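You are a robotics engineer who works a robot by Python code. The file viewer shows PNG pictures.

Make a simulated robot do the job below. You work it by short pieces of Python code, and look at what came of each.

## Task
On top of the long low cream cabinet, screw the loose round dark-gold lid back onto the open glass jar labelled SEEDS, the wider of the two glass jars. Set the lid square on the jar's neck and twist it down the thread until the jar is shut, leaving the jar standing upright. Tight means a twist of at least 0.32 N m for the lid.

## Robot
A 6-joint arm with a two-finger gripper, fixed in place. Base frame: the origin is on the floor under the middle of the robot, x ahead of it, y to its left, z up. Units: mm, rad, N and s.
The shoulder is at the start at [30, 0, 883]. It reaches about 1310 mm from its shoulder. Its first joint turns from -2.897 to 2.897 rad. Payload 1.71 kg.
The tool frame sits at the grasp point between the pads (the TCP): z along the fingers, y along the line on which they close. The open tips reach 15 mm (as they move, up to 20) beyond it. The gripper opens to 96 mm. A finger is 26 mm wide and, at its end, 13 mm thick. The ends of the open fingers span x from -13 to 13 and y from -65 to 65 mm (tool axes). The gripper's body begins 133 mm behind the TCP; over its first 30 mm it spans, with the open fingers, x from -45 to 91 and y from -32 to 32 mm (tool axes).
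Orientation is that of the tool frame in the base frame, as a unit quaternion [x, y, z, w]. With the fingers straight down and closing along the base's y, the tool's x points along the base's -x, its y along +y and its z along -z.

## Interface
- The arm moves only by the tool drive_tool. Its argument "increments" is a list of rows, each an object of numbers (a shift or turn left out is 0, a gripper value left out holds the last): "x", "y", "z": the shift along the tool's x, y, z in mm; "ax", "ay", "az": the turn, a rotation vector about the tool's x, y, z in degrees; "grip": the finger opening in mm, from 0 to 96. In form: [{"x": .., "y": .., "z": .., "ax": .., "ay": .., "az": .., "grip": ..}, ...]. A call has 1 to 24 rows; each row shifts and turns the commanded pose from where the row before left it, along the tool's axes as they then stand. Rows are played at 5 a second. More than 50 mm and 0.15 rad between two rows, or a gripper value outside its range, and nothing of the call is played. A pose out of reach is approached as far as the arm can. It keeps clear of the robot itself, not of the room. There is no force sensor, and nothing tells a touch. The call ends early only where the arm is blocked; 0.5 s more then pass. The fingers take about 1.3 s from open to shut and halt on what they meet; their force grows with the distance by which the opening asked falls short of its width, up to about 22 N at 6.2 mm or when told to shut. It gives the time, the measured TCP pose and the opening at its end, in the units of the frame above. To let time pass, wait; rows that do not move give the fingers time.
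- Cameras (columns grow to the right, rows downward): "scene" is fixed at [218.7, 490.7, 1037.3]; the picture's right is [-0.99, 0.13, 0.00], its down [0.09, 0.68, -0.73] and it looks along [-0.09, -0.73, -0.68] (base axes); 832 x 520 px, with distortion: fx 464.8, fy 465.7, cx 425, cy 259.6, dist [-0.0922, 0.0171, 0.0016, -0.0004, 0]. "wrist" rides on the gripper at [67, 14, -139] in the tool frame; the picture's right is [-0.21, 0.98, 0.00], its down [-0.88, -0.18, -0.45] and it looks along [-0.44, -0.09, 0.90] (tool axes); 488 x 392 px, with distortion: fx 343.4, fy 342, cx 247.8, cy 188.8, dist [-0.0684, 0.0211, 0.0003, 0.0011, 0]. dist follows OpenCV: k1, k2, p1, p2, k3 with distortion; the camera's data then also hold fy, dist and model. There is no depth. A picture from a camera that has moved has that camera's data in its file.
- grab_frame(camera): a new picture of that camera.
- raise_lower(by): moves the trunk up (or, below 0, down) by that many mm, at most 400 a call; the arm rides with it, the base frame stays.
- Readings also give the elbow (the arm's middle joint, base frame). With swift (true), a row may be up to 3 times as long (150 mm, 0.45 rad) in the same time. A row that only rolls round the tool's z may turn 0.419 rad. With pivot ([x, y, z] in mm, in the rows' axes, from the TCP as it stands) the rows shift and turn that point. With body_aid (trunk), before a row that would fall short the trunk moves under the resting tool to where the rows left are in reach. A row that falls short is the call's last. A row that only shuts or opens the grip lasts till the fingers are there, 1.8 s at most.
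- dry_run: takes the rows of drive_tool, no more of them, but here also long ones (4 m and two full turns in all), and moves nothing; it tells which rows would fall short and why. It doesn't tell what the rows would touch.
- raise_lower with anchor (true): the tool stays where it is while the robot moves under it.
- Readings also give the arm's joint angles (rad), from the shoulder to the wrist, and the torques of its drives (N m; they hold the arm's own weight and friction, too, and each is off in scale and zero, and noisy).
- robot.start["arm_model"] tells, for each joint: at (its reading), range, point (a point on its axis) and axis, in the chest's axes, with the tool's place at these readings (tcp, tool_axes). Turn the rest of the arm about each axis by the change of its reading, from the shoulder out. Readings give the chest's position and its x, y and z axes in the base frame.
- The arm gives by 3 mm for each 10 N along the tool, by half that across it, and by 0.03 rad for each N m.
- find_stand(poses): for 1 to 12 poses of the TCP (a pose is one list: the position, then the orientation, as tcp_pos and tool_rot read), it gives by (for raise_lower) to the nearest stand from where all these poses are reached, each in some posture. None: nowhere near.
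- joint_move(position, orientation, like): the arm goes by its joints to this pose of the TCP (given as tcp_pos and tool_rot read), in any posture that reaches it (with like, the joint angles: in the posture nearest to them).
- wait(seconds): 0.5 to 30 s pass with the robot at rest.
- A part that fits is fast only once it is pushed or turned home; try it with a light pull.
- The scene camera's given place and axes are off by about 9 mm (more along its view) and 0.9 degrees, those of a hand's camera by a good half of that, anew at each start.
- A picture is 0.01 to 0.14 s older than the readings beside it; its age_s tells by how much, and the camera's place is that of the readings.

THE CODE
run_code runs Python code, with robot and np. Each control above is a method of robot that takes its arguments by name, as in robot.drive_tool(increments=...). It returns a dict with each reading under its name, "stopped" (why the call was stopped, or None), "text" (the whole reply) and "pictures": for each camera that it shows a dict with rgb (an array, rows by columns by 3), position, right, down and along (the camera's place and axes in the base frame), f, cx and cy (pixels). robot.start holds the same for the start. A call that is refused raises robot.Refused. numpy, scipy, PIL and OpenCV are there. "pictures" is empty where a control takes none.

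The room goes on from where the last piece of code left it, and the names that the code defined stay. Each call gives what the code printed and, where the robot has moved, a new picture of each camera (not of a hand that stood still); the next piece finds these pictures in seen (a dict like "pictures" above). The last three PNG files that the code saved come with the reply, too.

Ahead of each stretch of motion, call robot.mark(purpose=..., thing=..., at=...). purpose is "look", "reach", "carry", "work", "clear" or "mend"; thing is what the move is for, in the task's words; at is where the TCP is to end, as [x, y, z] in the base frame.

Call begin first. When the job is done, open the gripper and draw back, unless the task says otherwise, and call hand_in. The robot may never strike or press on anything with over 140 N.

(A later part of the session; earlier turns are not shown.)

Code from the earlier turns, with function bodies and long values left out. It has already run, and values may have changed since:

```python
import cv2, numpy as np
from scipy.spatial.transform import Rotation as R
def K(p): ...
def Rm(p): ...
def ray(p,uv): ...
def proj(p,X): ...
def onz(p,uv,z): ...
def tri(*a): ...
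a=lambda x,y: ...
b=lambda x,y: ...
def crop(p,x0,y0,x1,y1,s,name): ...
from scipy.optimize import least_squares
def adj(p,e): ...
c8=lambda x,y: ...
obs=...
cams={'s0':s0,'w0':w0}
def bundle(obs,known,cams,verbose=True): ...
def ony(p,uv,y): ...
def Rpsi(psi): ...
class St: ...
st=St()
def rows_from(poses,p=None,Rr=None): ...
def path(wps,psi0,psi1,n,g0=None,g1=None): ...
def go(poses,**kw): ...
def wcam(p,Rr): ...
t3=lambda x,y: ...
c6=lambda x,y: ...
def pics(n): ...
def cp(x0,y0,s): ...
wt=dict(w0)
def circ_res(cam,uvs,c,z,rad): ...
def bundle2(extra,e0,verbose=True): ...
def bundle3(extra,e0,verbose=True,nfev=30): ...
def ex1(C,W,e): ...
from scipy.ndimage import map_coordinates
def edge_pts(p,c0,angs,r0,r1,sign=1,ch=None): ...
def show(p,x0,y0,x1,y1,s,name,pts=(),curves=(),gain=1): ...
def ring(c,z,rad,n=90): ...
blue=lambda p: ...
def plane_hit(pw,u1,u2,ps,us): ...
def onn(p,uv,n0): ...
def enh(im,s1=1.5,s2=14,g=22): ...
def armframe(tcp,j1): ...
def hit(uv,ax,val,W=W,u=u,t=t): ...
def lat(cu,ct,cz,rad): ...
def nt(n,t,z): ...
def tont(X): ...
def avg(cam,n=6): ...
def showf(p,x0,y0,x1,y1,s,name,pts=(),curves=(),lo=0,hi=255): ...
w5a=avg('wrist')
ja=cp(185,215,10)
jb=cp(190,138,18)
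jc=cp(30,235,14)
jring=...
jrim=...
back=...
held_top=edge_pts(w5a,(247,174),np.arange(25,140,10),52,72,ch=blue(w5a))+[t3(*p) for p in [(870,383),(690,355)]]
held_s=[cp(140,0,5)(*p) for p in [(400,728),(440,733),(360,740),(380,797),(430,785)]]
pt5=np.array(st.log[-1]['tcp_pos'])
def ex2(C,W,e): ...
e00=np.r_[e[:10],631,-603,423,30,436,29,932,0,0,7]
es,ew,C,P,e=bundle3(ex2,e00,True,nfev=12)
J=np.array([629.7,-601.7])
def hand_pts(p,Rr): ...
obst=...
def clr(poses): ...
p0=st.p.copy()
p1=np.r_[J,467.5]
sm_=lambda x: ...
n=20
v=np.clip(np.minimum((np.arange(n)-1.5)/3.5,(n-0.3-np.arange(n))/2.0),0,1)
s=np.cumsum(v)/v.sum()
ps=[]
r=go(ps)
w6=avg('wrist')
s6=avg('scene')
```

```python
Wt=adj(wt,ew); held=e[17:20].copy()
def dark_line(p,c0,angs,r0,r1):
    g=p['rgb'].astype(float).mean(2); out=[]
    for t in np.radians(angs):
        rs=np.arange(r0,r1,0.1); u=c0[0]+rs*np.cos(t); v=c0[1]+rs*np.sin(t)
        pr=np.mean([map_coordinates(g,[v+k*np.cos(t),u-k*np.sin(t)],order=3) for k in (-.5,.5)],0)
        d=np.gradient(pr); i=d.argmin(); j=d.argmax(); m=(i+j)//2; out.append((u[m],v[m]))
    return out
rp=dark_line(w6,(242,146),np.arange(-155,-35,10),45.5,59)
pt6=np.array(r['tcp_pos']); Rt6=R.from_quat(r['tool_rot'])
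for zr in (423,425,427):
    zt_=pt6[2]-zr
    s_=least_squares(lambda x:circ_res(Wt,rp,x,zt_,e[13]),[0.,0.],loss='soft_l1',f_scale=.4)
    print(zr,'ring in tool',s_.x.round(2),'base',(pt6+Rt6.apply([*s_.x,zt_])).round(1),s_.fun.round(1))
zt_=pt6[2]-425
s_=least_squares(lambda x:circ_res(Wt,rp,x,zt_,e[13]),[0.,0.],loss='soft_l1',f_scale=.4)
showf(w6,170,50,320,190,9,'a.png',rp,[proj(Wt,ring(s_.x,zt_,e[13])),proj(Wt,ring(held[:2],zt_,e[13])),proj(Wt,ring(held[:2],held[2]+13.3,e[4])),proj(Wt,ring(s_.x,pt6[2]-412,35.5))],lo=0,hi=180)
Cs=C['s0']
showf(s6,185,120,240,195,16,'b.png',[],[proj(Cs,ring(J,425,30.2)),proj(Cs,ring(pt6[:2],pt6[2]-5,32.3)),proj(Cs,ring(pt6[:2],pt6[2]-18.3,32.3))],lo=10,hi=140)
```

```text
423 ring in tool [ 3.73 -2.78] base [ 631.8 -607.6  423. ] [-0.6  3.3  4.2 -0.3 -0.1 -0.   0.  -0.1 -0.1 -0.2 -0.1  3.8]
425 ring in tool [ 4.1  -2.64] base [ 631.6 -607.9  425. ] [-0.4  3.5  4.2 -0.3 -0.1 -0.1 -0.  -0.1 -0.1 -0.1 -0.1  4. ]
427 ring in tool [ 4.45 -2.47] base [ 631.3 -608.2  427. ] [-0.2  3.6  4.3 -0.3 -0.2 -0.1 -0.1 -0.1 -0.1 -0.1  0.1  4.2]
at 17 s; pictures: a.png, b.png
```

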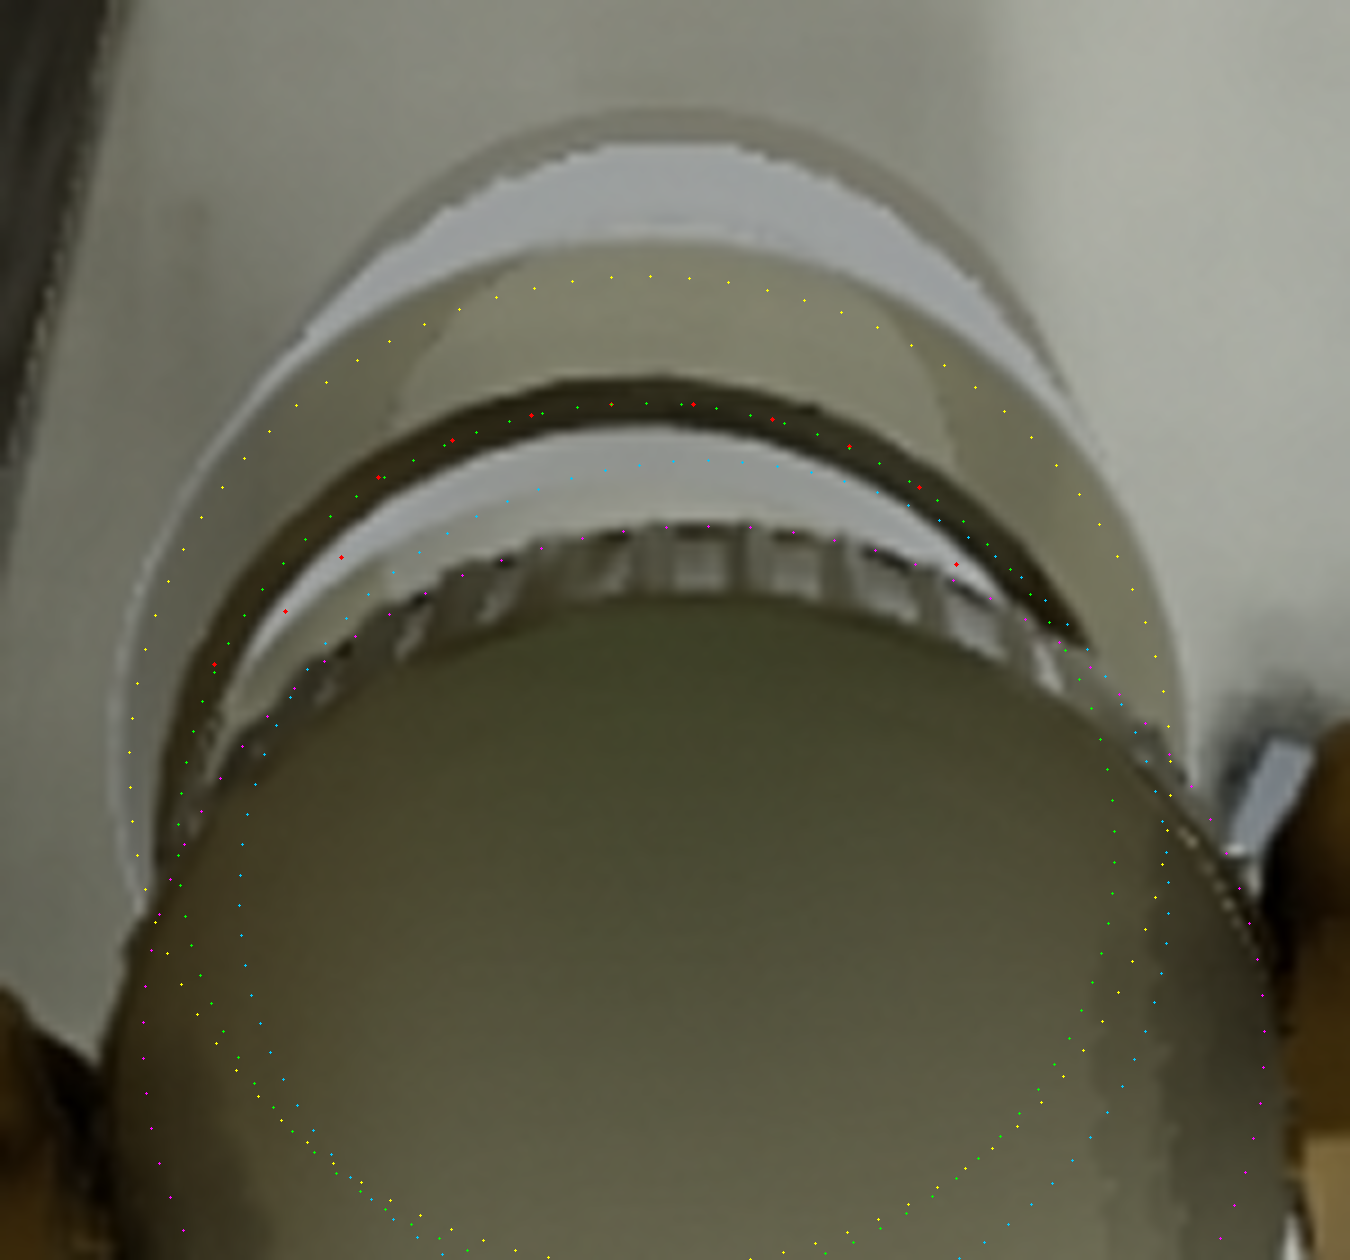

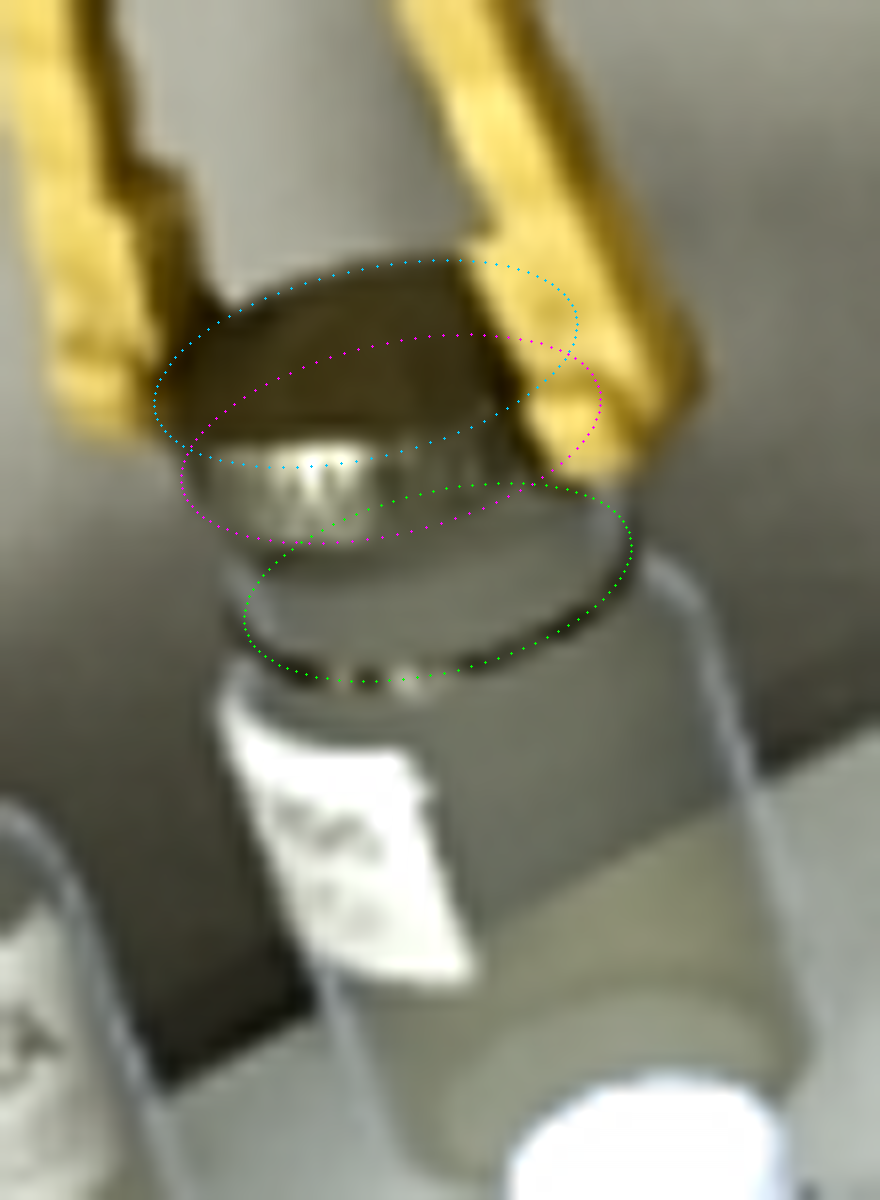

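```python
k9=cp(170,50,9)
jring['w6']=[rp[i] for i in (0,3,4,5,6,7,8,9,10)]+[k9(*p) for p in [(270,575),(185,760),(1030,595)]]
obs['capbig'].append(('w6',t3(1277,893)))
obs['basket2'].append(('w6',t3(1285,480)))
obs['boxw'].append(('w6',t3(778,893)))
obs['book1'].append(('w6',t3(978,972)))
back['w6']=[t3(*p) for p in [(585,20),(535,245),(482,470)]]
tea={'w6':[t3(*p) for p in [(500,962),(545,1010),(605,1023),(670,1005),(715,945),(690,885),(610,846),(530,860)]],'w5':[t3(*p) for p in [(1215,880),(1250,850),(1264,800),(1240,762),(1185,737)]],'s0':[cp(150,130,10)(*p) for p in [(95,385),(130,330),(200,298),(270,295),(325,325)]]}
k16=cp(185,120,16)
held6=[k16(*p) for p in [(250,292),(330,262),(420,248),(260,450),(330,448)]]
def ex3(C,W,e):
    r=ex2(C,W,e)
    for c,u in tea.items(): r.append(circ_res(C[c],u,e[20:22],e[22],e[23])/0.7)
    for u,pt in ((held_s,pt5),(held6,pt6)): r.append(circ_res(C['s0'],u,pt[:2],pt[2]-e[19],e[4]-0.5)/0.7)
    return r
e00=np.r_[e[:20],700,-520,455,25]
es,ew,C,P,e=bundle3(ex3,e00,True,nfev=12)
np.set_printoptions(suppress=True)
print(e.round(1))
for n in obs: print(n,P[n].round(1),[(c,np.round(proj(C[c],P[n])[0]-uv,1).tolist()) for c,uv in obs[n] if c in('w5','w6')])
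Wt=adj(wt,ew); held=e[17:20].copy(); zt_=pt6[2]-e[12]
s_=least_squares(lambda x:circ_res(Wt,jring['w6'],x,zt_,e[13]),[0.,0.]); print('ring in tool',s_.x,'held',held,(pt6+Rt6.apply([*s_.x,zt_])).round(1))
```

```text
cost 155.4 es [ 2.9  1.1 12.1] [0.32 0.25 0.51] ew [-0.1 -1.4 -6.3] [1.03 0.06 0.49] sd [0.4 1.  1.3] [0.13 0.13 0.13]
e [ 3.101e+02 -6.364e+02  3.387e+02  3.253e+02  3.230e+01  8.600e+00
  3.960e+01 -2.030e+01  6.174e+02 -5.500e+00  6.322e+02 -6.039e+02
  4.221e+02  3.060e+01  4.388e+02  2.940e+01  9.339e+02  6.000e-01
  4.000e-01  4.600e+00  7.049e+02 -5.228e+02  4.530e+02  2.640e+01] 
sd [0.6 0.7 1.2 1.2 0.2 0.3 0.5 1.7 1.  2.4 0.6 0.6 1.4 0.2 1.4 0.3 1.2 0.7
 0.3 1.2 0.7 0.6 1.4 0.2]
[0.  0.2]
[0.1 0.1]
[-0.7 -0.1]
[ 0.8 -0.2]
[-0.4  0.1 -0.4  0.  -0.2 -0.1 -0.1 -0.3  0.3 -0.2 -0.4  0.4  0.7 -0.8
 -0. ]
[-0.7  0.6  0.6  0.4  0.6  0.3 -0.3  0.1  0.4]
[ 0.2  0.3  0.1 -0.9 -0.3 -0.2]
[-0.9 -0.1  0.3  0.2 -0.1 -0.  -0.5  0.  -0.9  1.3  1.7  2.7 -1.3 -1.1
 -1.7]
[ 0.2 -0.7  0.1 -0.7]
[-0.1  0.3  0.6  0.  -0.4]
[-0.2 -0.6 -0.8]
[-0.2 -0.2  0.3]
[-1.6 -1.2 -0.8 -0. ]
[0.  0.2 0.6]
[-0.2  0.3  0.6  1. ]
[ 0.6  0.2 -0.1  0.3]
[ 1.2  0.8  0.4  0.6  0.4  0.2  0.3  0.   0.3  0.3  1.  -1.9 -0.5  0.
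  0.2 -0.  -0.5]
[-0.1  0.3  0.3  0.6 -0.1 -0.2 -0.3 -0.1  0. ]
[ 0.7 -0.1 -0.1 -0.1 -1.2 -1.3 -0.4  0.1  0.1  0.2 -0.5]
[ 0.8  0.2 -0.2 -0.4 -0.5 -0.4 -0.5 -0.3 -0.5  0.4  0.6 -0.5]
[-0.2  0.4  0.5  0.6  0.5  0.1 -0.4 -0.4 -0.6  0.1  0.9  0.  -0.8]
[-0.5 -0.4 -0.1 -0.1 -0.6]
[-0.2  0.1  0.1  0.1 -0.4 -0.3  0.8  0.1]
[0.2 0.3 0.5 0.6 0.5]
[-0.9 -0.4  0. ]
[0.5 1.4]
[-0.6  0.6]
[-0.1 -1.1]
[-0.6 -0.7 -0.4]
[ 0.6  0.4  0.   0.1  0.2 -0.2 -0.2 -0.4 -0.6 -0.1 -0.2 -0.2 -2.3  1.2]
[ 0.8 -1.  -0.5]
[-3.6  2.4  2.7 -0.1 -1.9 -0.4  2.1  0.3]
[-0.6  0.7  0.4 -1.2  0.9]
[ 0.1 -0.1  0.2 -0.3  0.6]
[-0.  -1.4 -0.1 -0.   0. ]
[ 0.6  0.6  0.5 -0.3 -0.4]
[ 310.1 -636.4  338.7  325.3   32.3    8.6   39.6  -20.3  617.4   -5.5
  632.2 -603.9  422.1   30.6  438.8   29.4  933.9    0.6    0.4    4.6
  704.9 -522.8  453.    26.4]
capbig [ 563.7 -431.1  423.4] [('w5', [0.1, -0.8]), ('w6', [-1.0, 0.5])]
capsm [ 542.8 -380.   388.4] []
book1 [ 654.9 -391.1  387.8] [('w5', [-3.3, 0.3]), ('w6', [-2.3, 5.4])]
book2 [ 583.  -316.6  390. ] []
basket1 [ 467.1 -472.7  401.7] []
basket2 [ 528.7 -533.5  403.1] [('w5', [-0.1, -1.9]), ('w6', [-0.4, -0.6])]
red [ 545.4 -379.2  191.9] []
tile [502.9  82.5   0.4] []
roll [613.2  20.8 257.5] []
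roll2 [639.  -76.1 246.2] []
talc [ 426.4 -551.9  481.6] []
brushtop [ 483.7 -541.5  601.3] []
boxw [ 714.5 -406.3  331.3] [('w5', [1.1, -0.5]), ('w6', [0.2, -1.1])]
boxw2 [ 799.  -483.5  458.6] []
boxw3 [ 719.6 -406.6  458.6] []
carton [ 594.3 -148.1  -18.7] []
drawer [ 314.  -568.5  142.1] []
plug [ 578.7 -543.1  332.7] []
plug2 [ 632.  -509.8  329.6] []
router [ 287.9 -746.7  359.4] []
handle [ 186.8 -692.3  226. ] []
bk_a [ 390.5 -547.9  326.2] []
bk_b [ 389.9 -547.7  350.3] []
bk_c [ 402.7 -536.3  325.6] []
led1 [ 342.1 -683.7  343.7] []
led3 [ 361.6 -660.9  346.4] []
ring in tool [ 3.49220347 -2.96883896] held [0.55304744 0.42251229 4.60544877] [ 632.1 -607.4  422.1]
at 17 s; pictures: none, as the robot has not moved
```

```python
obs['book1']=[o for o in obs['book1'] if o[0] not in('w5','w6')]
tea['w6']=[t3(*p) for p in [(500,962),(545,1005),(605,1022),(670,1005),(715,945)]]
es,ew,C,P,e=bundle3(ex3,e.copy(),False,nfev=12)
Wt=adj(wt,ew); held=e[17:20].copy(); zt_=pt6[2]-e[12]
s_=least_squares(lambda x:circ_res(Wt,jring['w6'],x,zt_,e[13]),[0.,0.]); off=st.R.apply([*(s_.x-held[:2]),0]); print('ring in tool',s_.x,'held',held,'off',off, w6['position'], wcam(st.p,st.R)['position'])
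tgt=st.p+off; tgt[2]=462.5
r=go([((st.p+tgt)/2+[0,0,1],Rpsi(-75),None),(tgt,Rpsi(-75),None)])
w7=avg('wrist'); s7=avg('scene'); pt7=np.array(r['tcp_pos'])
zt_=pt7[2]-e[12]
showf(w7,170,50,320,190,9,'a.png',[],[proj(Wt,ring(held[:2],zt_,e[13])),proj(Wt,ring(held[:2],held[2]+13.3,e[4]))],lo=0,hi=180)
showf(s7,185,120,240,195,16,'b.png',lo=10,hi=140)
```

```text
cost 92.1 es [ 2.5 -1.1 13.3] [0.4  0.24 0.59] ew [-0.2 -0.3 -6.6] [0.74 0.04 0.54] sd [0.4 1.  1.3] [0.14 0.13 0.13]
e [ 310.1 -636.5  338.4  324.9   32.4    8.6   39.5  -21.1  617.5   -5.5
  632.3 -604.2  421.    30.6  437.8   29.4  933.2    0.1    0.3    5.
  704.9 -521.7  452.9   25.3] 
sd [0.6 0.7 1.2 1.2 0.2 0.3 0.5 1.7 1.  2.4 0.6 0.6 1.4 0.2 1.4 0.3 1.2 0.7
 0.3 1.2 0.7 0.8 1.4 0.4]
ring in tool [ 3.25049591 -3.13466649] held [0.10829479 0.34389043 4.95676167] off [ 2.54676648 -3.93545     0.        ] [ 597.6 -662.3  607.6] [ 596.8184724  -663.36901943  606.46412194]
t 18.0 stopped None tcp [631.5, -605.9, 463.3] err [-0.7 -0.3  0.8] roterr [0.   0.   0.11] open 64.9
 q [0.799, 1.155, 0.0, 2.464, 0.01, 1.56, -2.105] tau [-0.62, -43.64, 0.03, -13.89, -0.06, -0.22, -0.36]
at 18 s; pictures: scene, wrist, a.png, b.png
```

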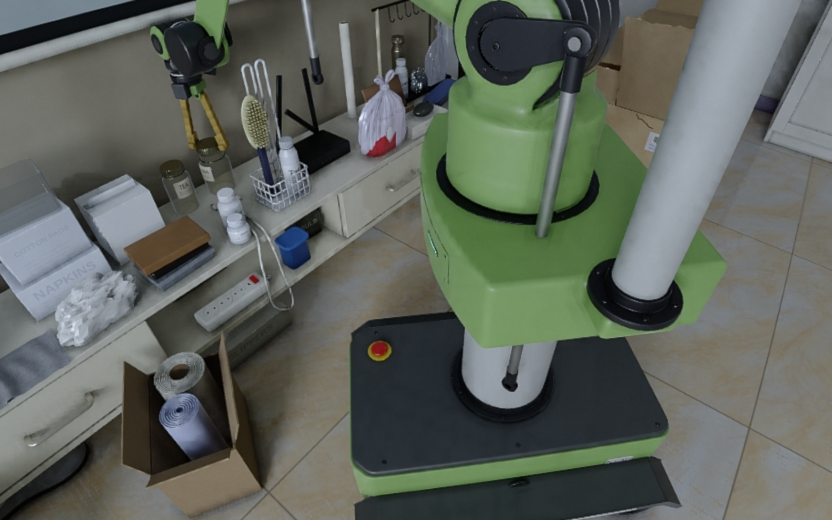

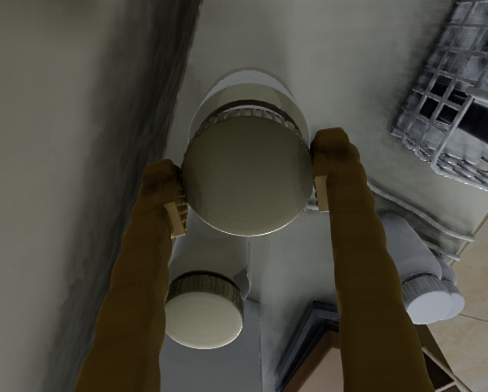

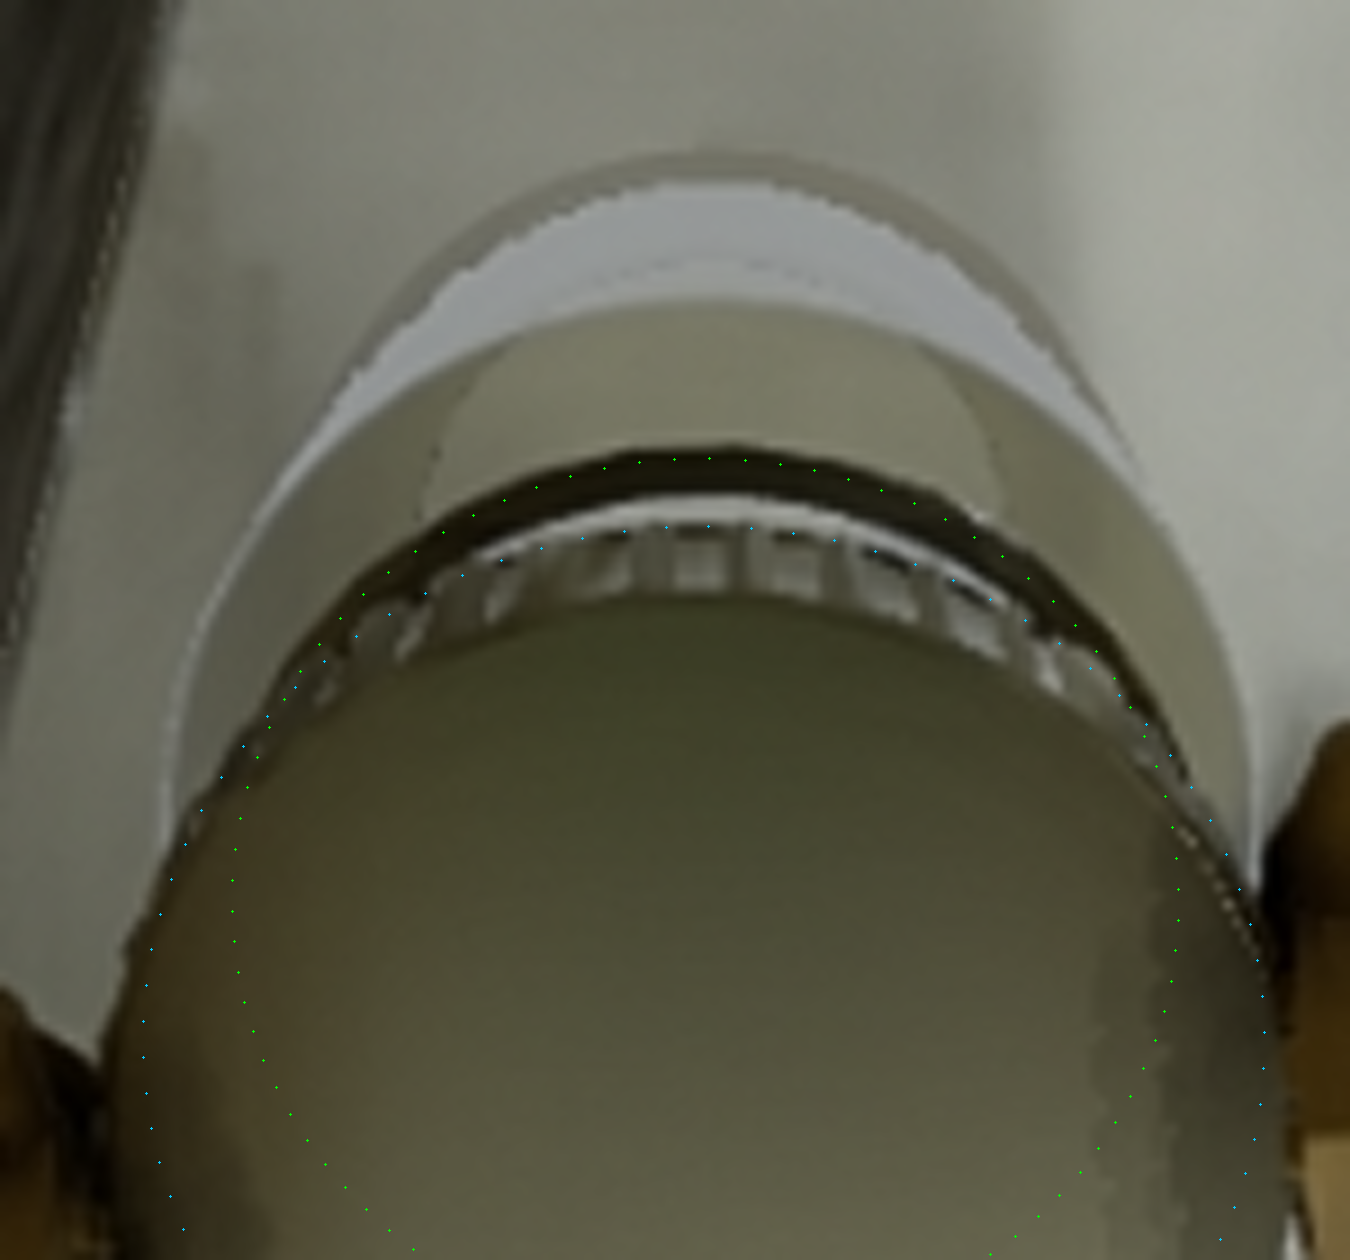

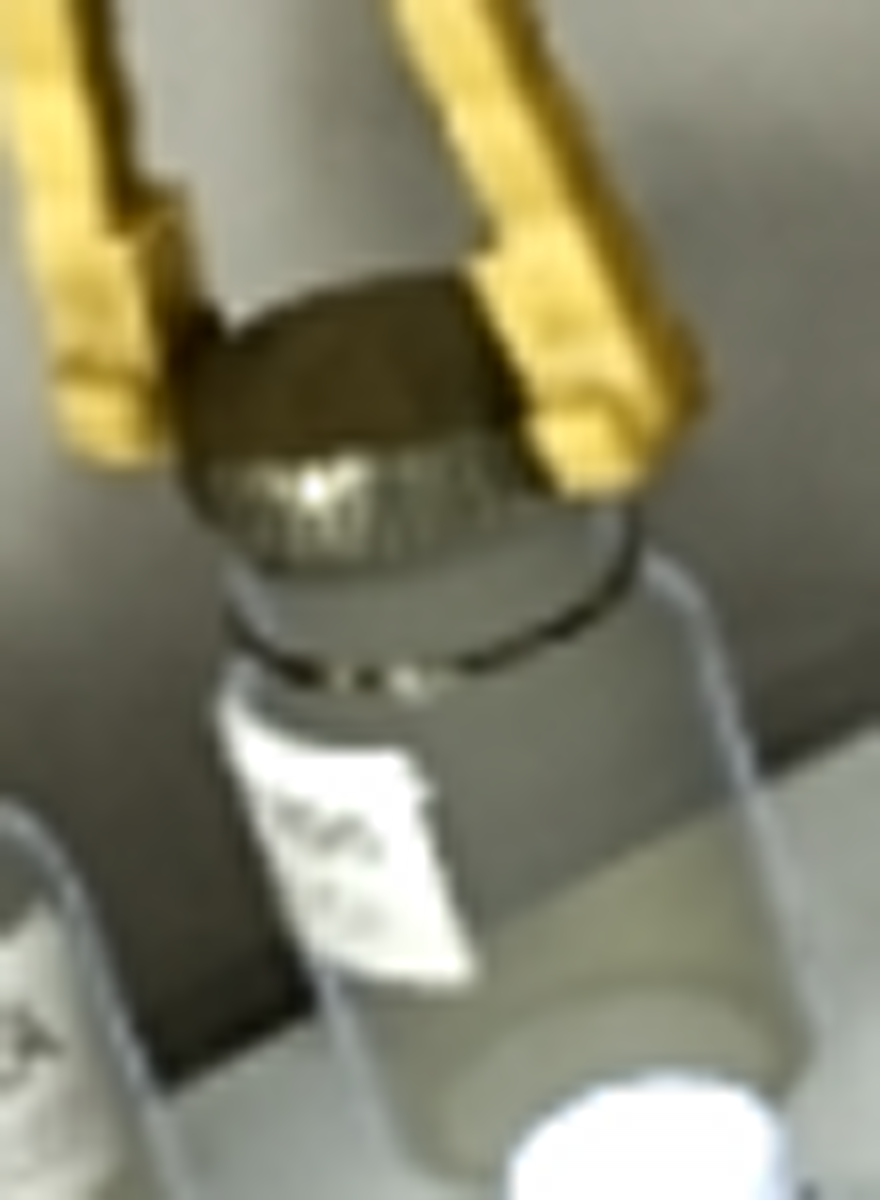

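```python
J=np.array([632.4,-605.0])
r=go([(np.r_[J,z],Rpsi(-75),None) for z in (459.5,456.5,453.5,451)])
def look(n):
    w=avg('wrist',4); s=avg('scene',4); globals()['w%d'%n]=w; globals()['s%d'%n]=s
    pt=np.array(st.log[-1]['tcp_pos'])
    showf(w,130,40,370,270,5,'a.png',[],[proj(Wt,ring(held[:2],held[2],e[4])),proj(Wt,ring(held[:2],held[2]+13.3,e[4]))],lo=0,hi=180)
    showf(s,180,120,245,200,14,'b.png',lo=10,hi=170)
look(8)
```

```text
t 19.0 stopped None tcp [629.9, -604.9, 451.9] err [-2.5  0.1  0.9] roterr [0.09 0.07 0.27] open 64.9
 q [0.798, 1.173, 0.0, 2.477, 0.01, 1.56, -2.105] tau [-0.23, -43.4, -0.05, -13.99, -0.01, -0.16, -0.41]
at 19 s; pictures: scene, wrist, a.png, b.png
```

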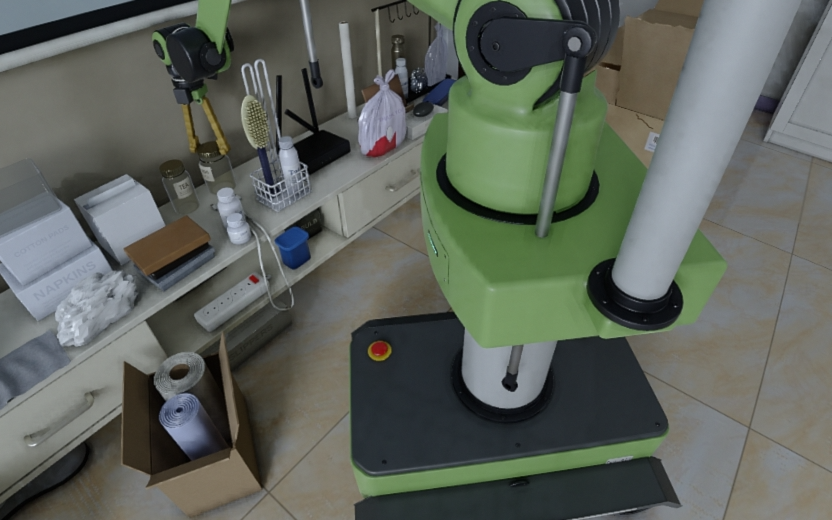

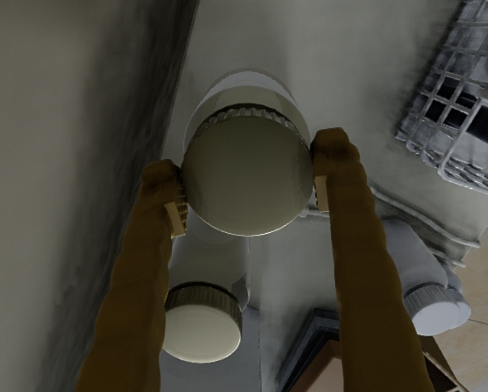

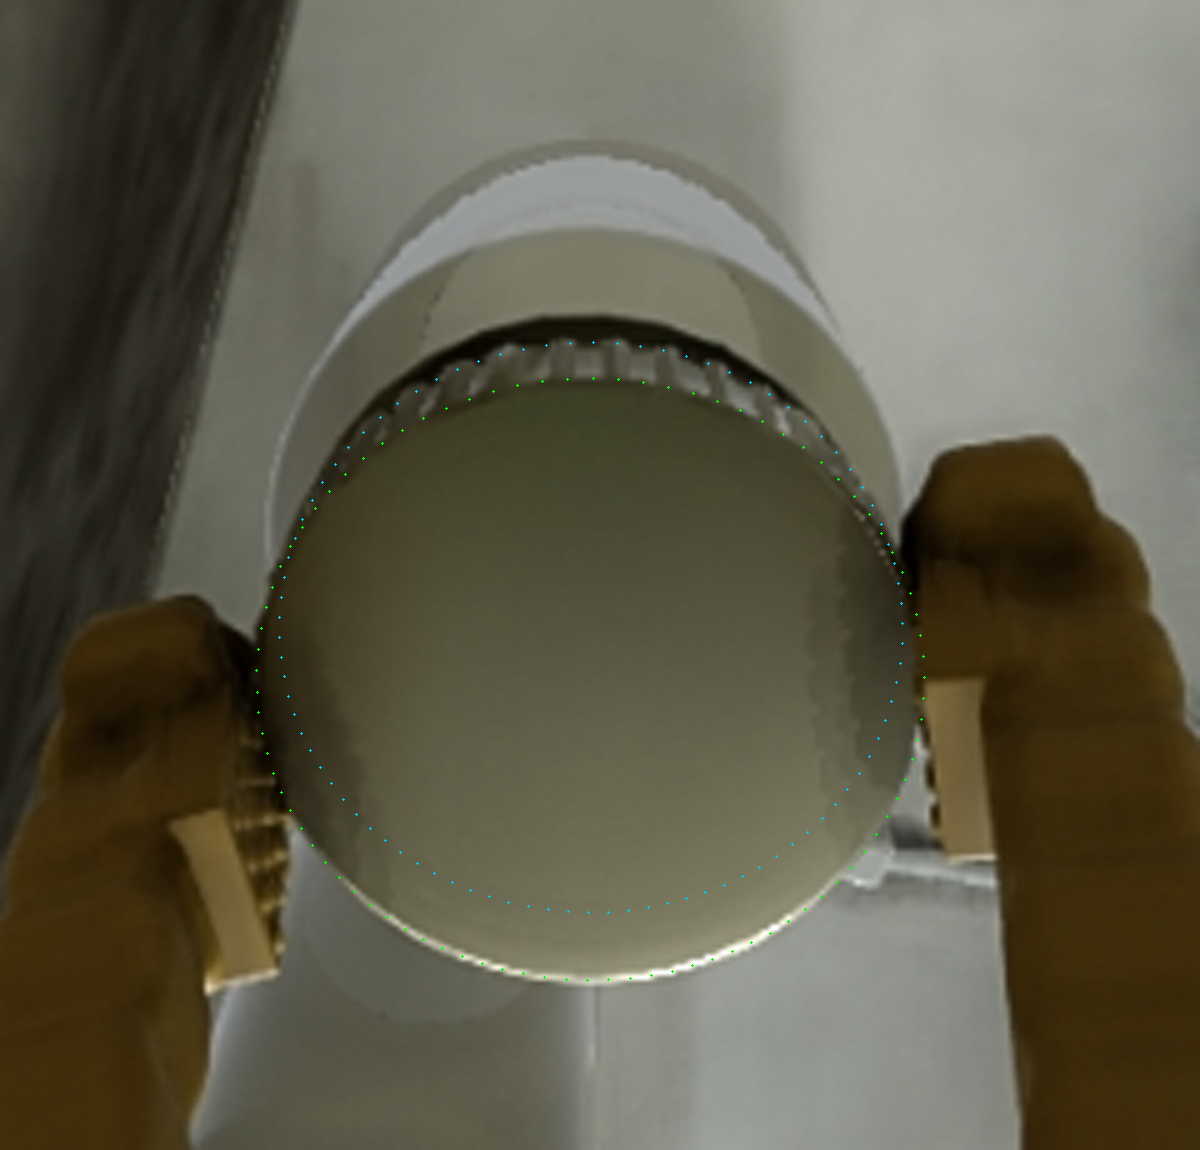

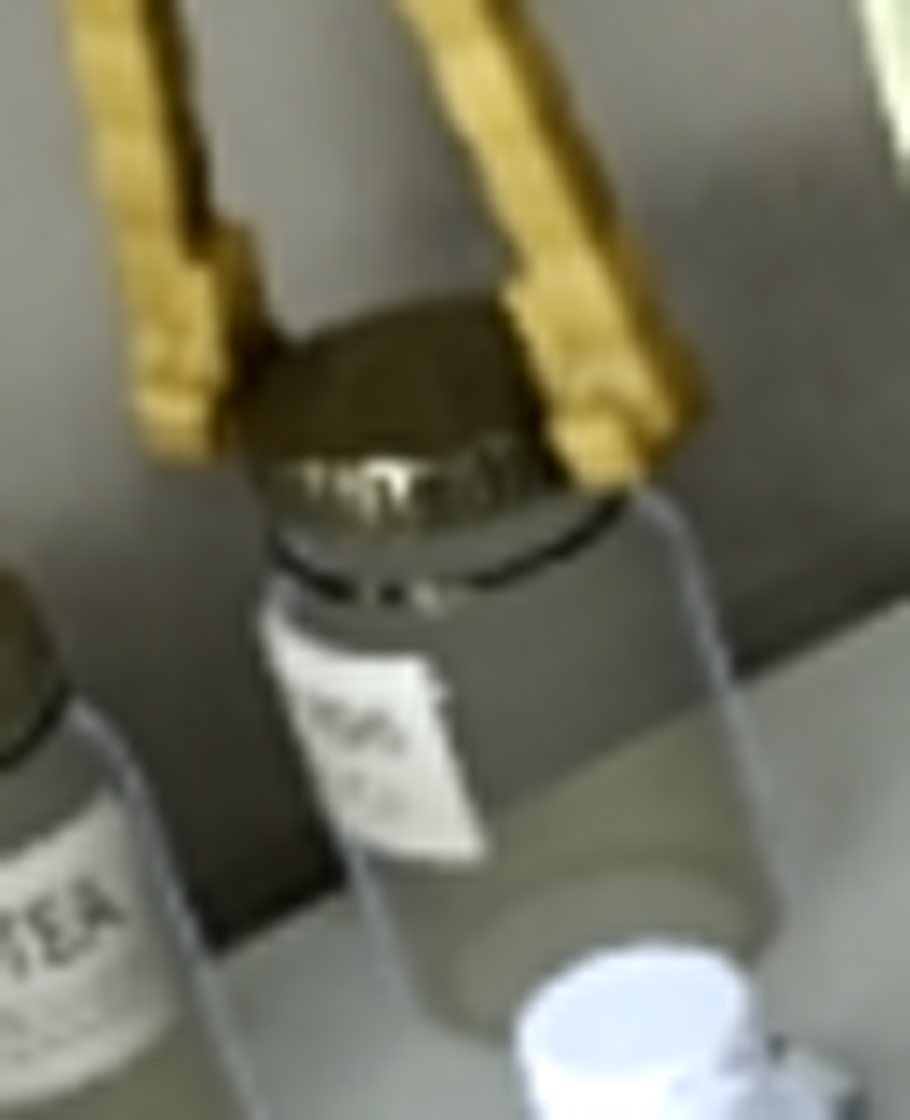

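```python
r=go([(np.r_[J,z],Rpsi(-75),None) for z in (448.5,446,444)])
look(9)
```

```text
t 19.8 stopped None tcp [631.2, -604.7, 448.0] err [-1.2  0.3  4. ] roterr [ 0.16 -0.02  0.27] open 64.9
 q [0.798, 1.18, 0.0, 2.48, 0.01, 1.559, -2.105] tau [-0.53, -38.99, 0.0, -10.95, -0.04, 0.2, -0.39]
at 20 s; pictures: scene, wrist, a.png, b.png
```

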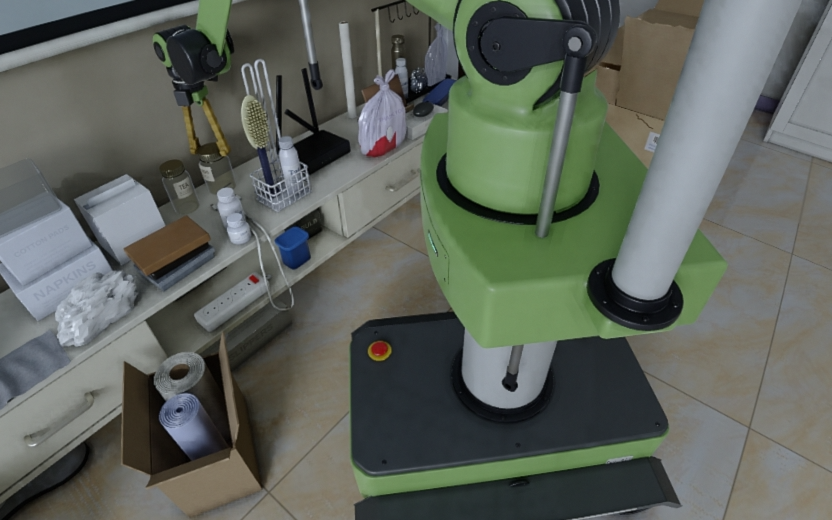

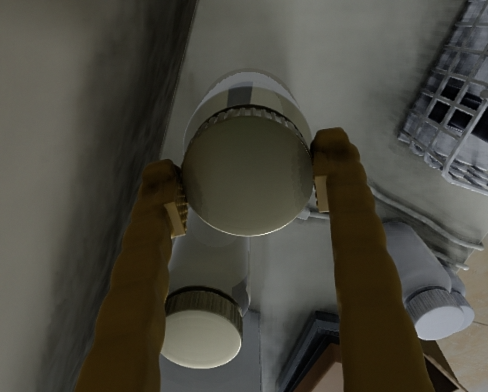

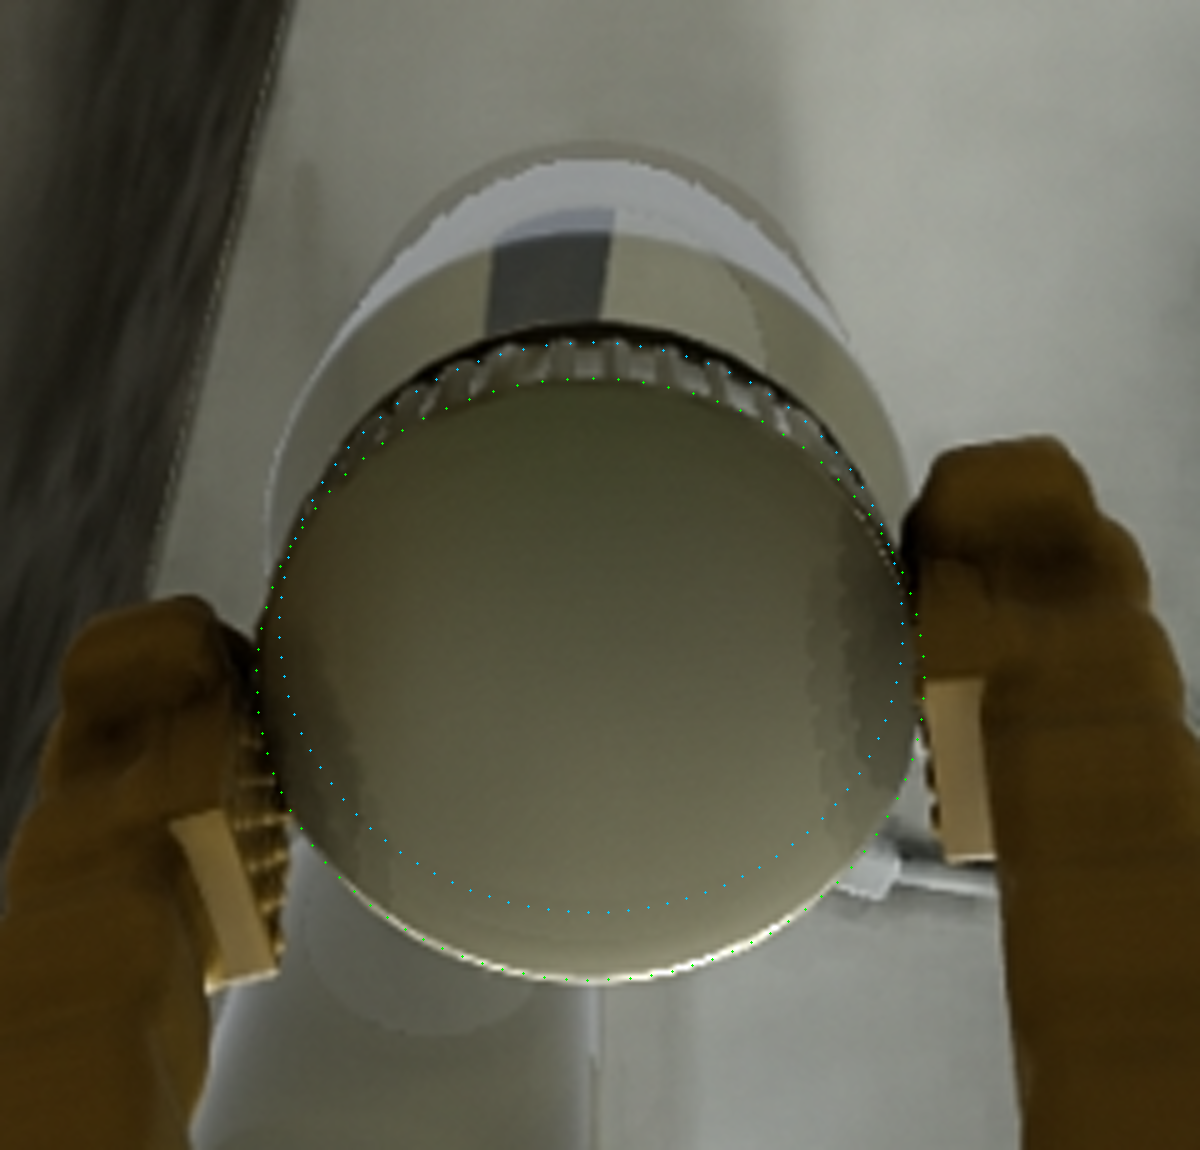

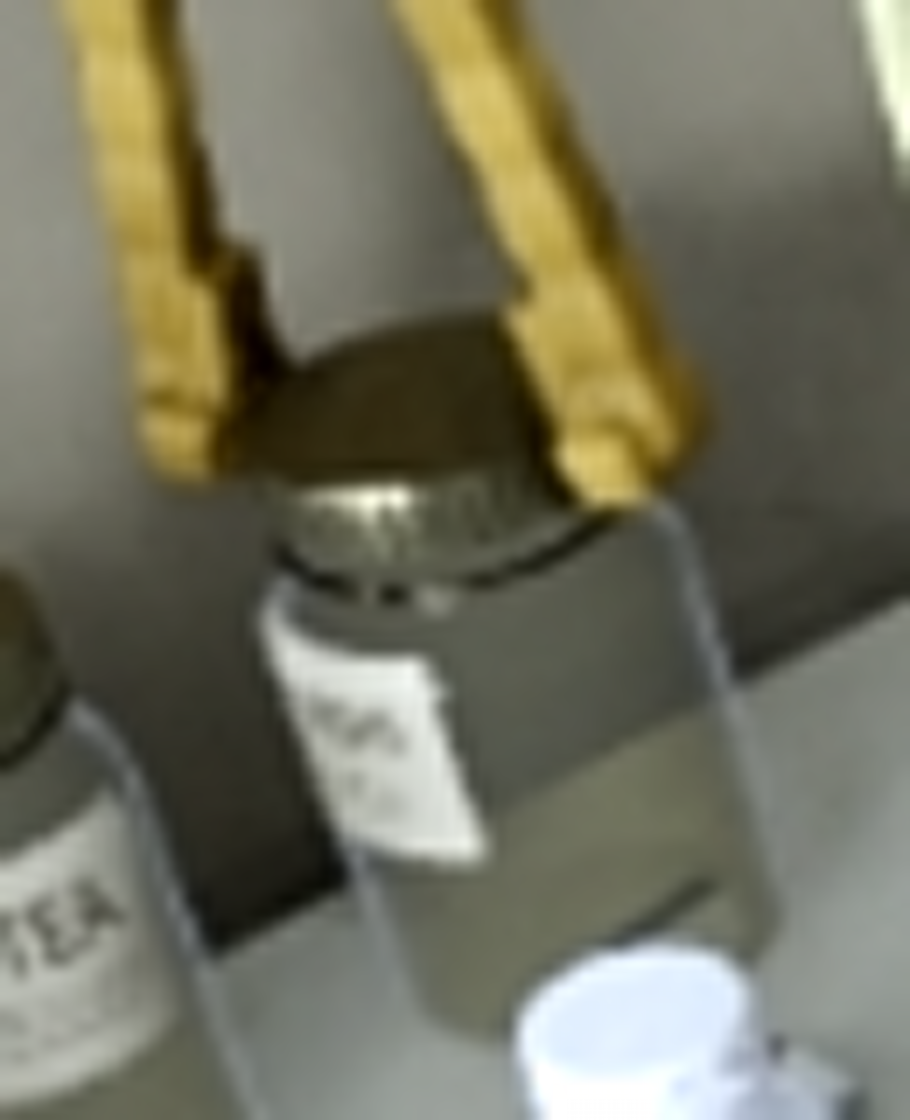

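```python
robot.mark(purpose='work',thing='screw the lid onto the SEEDS jar',at=[632,-605,446])
def twist(angs,z0,z1=None):
    ps=[]
    for i,a_ in enumerate(angs): ps.append((np.r_[J,z0 if (z1 is None or i<len(angs)-1) else z1],Rpsi(a_),None))
    return ps
r=go(twist([-68,-54,-37,-20,-3,14,29,37],443,442.3))
look(10)
```

```text
t 21.8 stopped None tcp [632.7, -604.5, 446.2] err [0.3 0.5 3.9] roterr [-0.04  0.25  0.09] open 64.9
 q [0.798, 1.185, 0.0, 2.477, 0.012, 1.564, -0.152] tau [1.02, -38.28, 0.11, -11.64, -0.22, -0.73, -0.62]
at 22 s; pictures: scene, wrist, a.png, b.png
```

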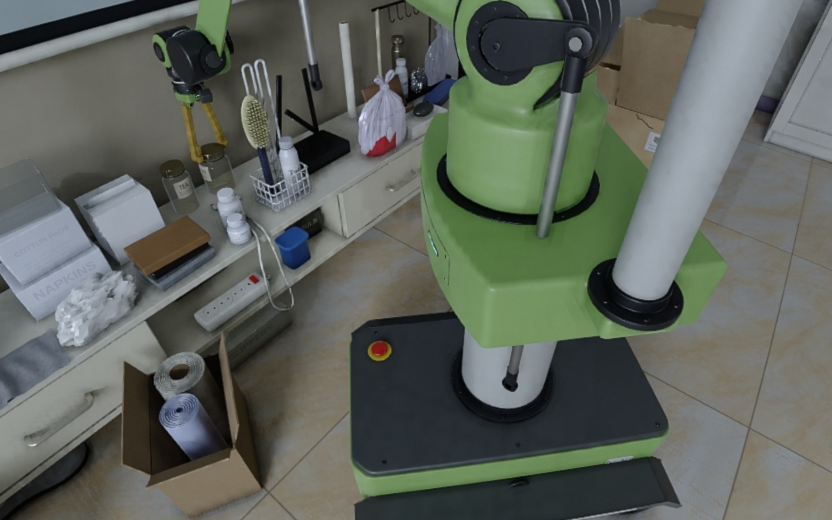

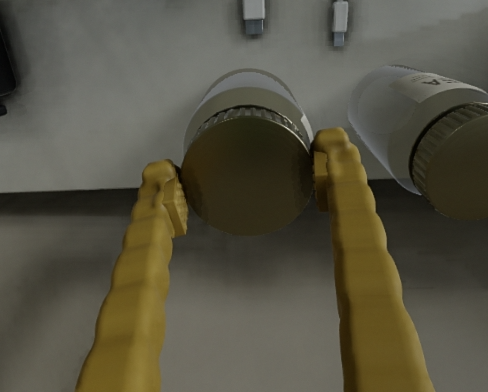

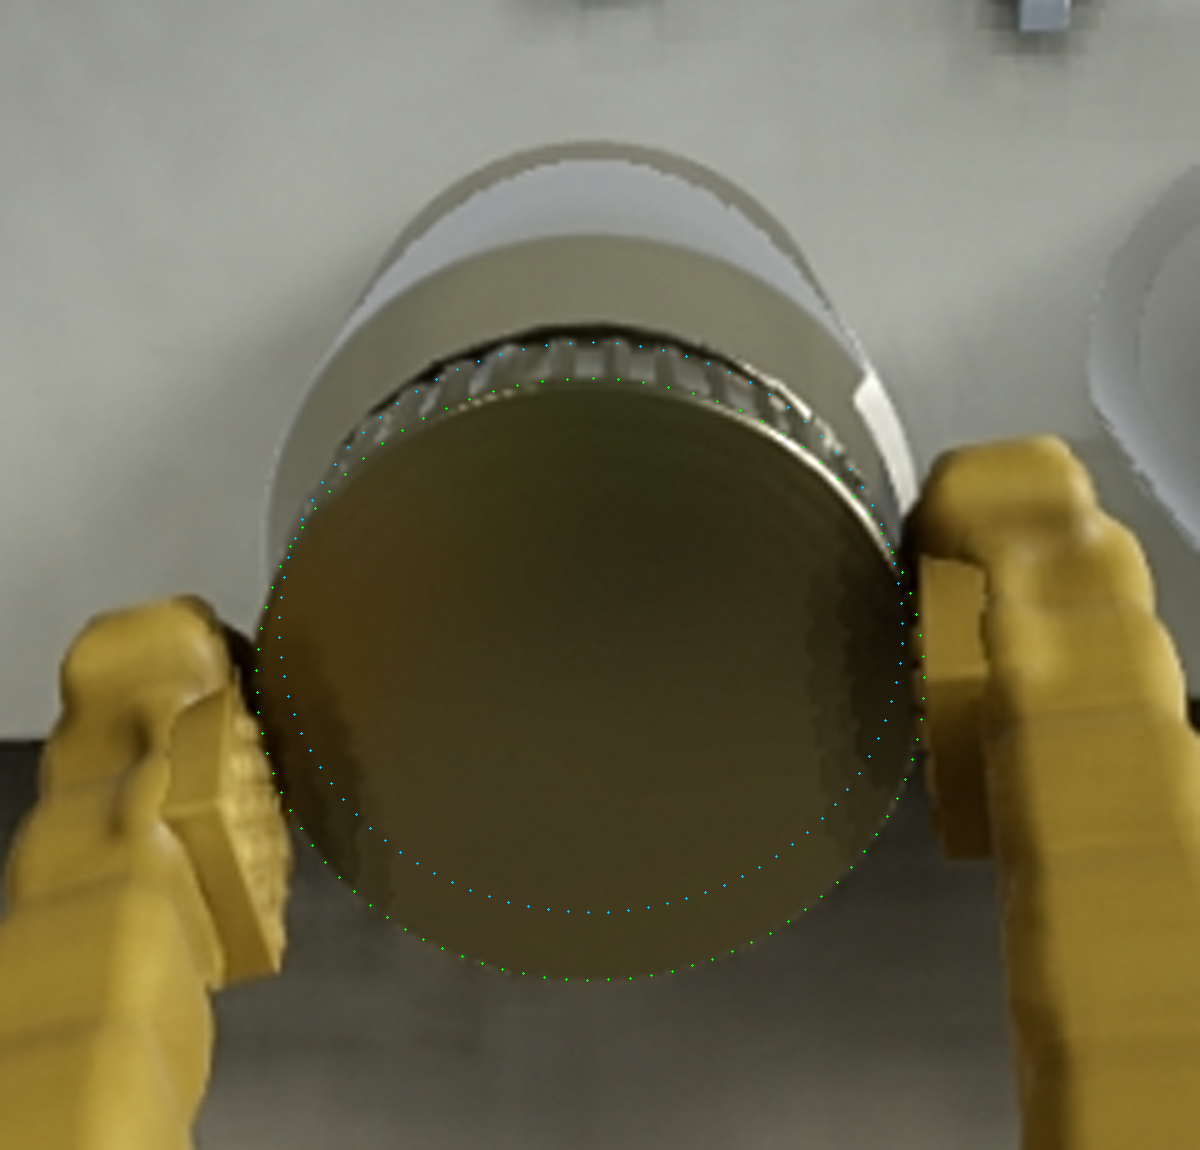

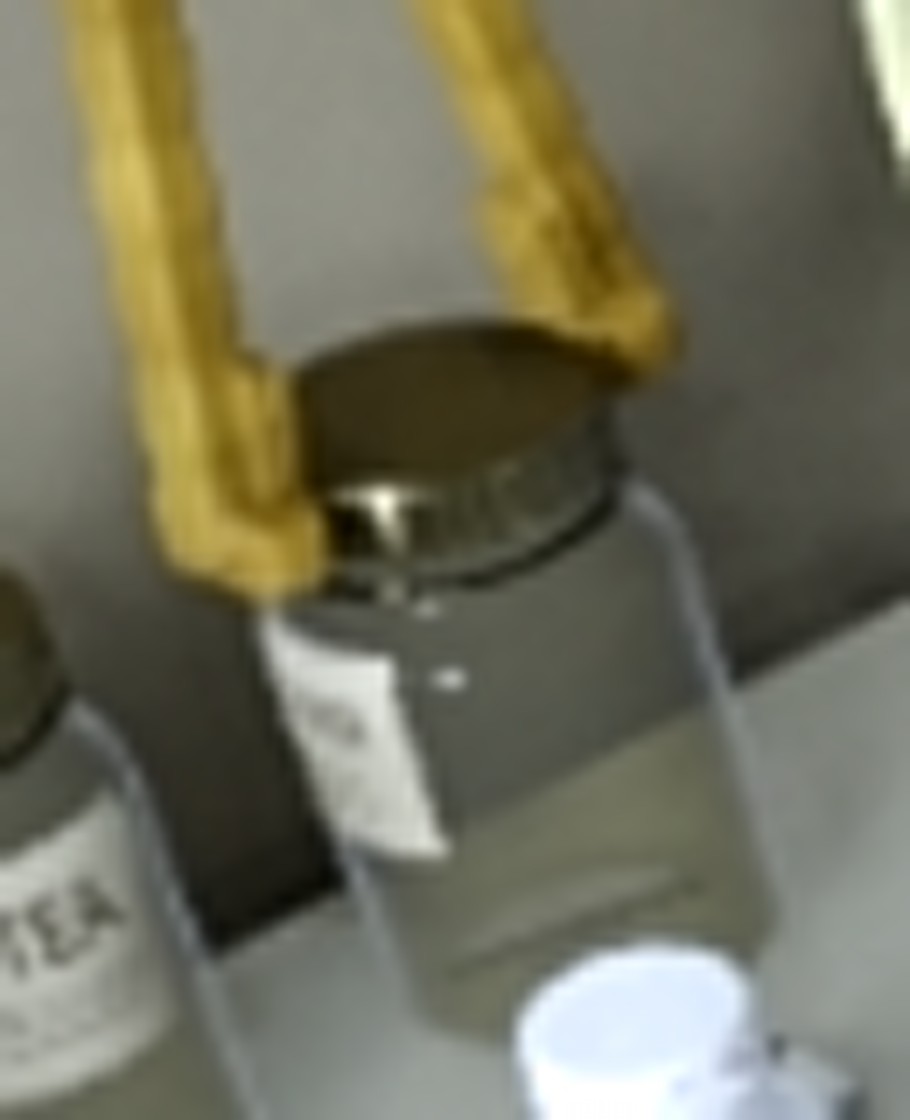

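```python
g=robot.grab_frame(camera='scene'); print([k for k in g], g['text'])
def label_ang(p,uv,z=None,rad=37.):
    o,d=ray(adj(p,es),uv); A=d[:2]@d[:2]; oc=o[:2]-np.array([632.3,-604.2]); B=oc@d[:2]; Cc=oc@oc-rad**2
    t=(-B-np.sqrt(B*B-A*Cc))/A; X=o+t*d; return round(float(np.degrees(np.arctan2(X[1]+604.2,X[0]-632.3))),1),X.round(1)
k14=cp(180,120,14)
print(label_ang(s9,k14(487,858)),label_ang(s10,k14(447,855)))
```

```text
['stopped', 'text', 'taken', 'pictures'] taken
(89.8, array([ 632.4, -567.2,  369.7])) (78.4, array([ 639.7, -568. ,  370.5]))
at 22 s; pictures: none, as the robot has not moved
```

```python
r=go([(np.r_[J,439.5],Rpsi(38),None)]+twist([46,54,62,70,78,86,92,95,95],439))
look(11)
```

```text
t 23.9 stopped None tcp [632.1, -604.4, 445.0] err [-0.3  0.6  6. ] roterr [ 0.09  0.24 -0.06] open 64.9
 q [0.798, 1.187, 0.0, 2.477, 0.014, 1.564, 0.859] tau [2.57, -37.55, 0.0, -10.27, -0.78, -0.53, -0.39]
at 24 s; pictures: scene, wrist, a.png, b.png
```

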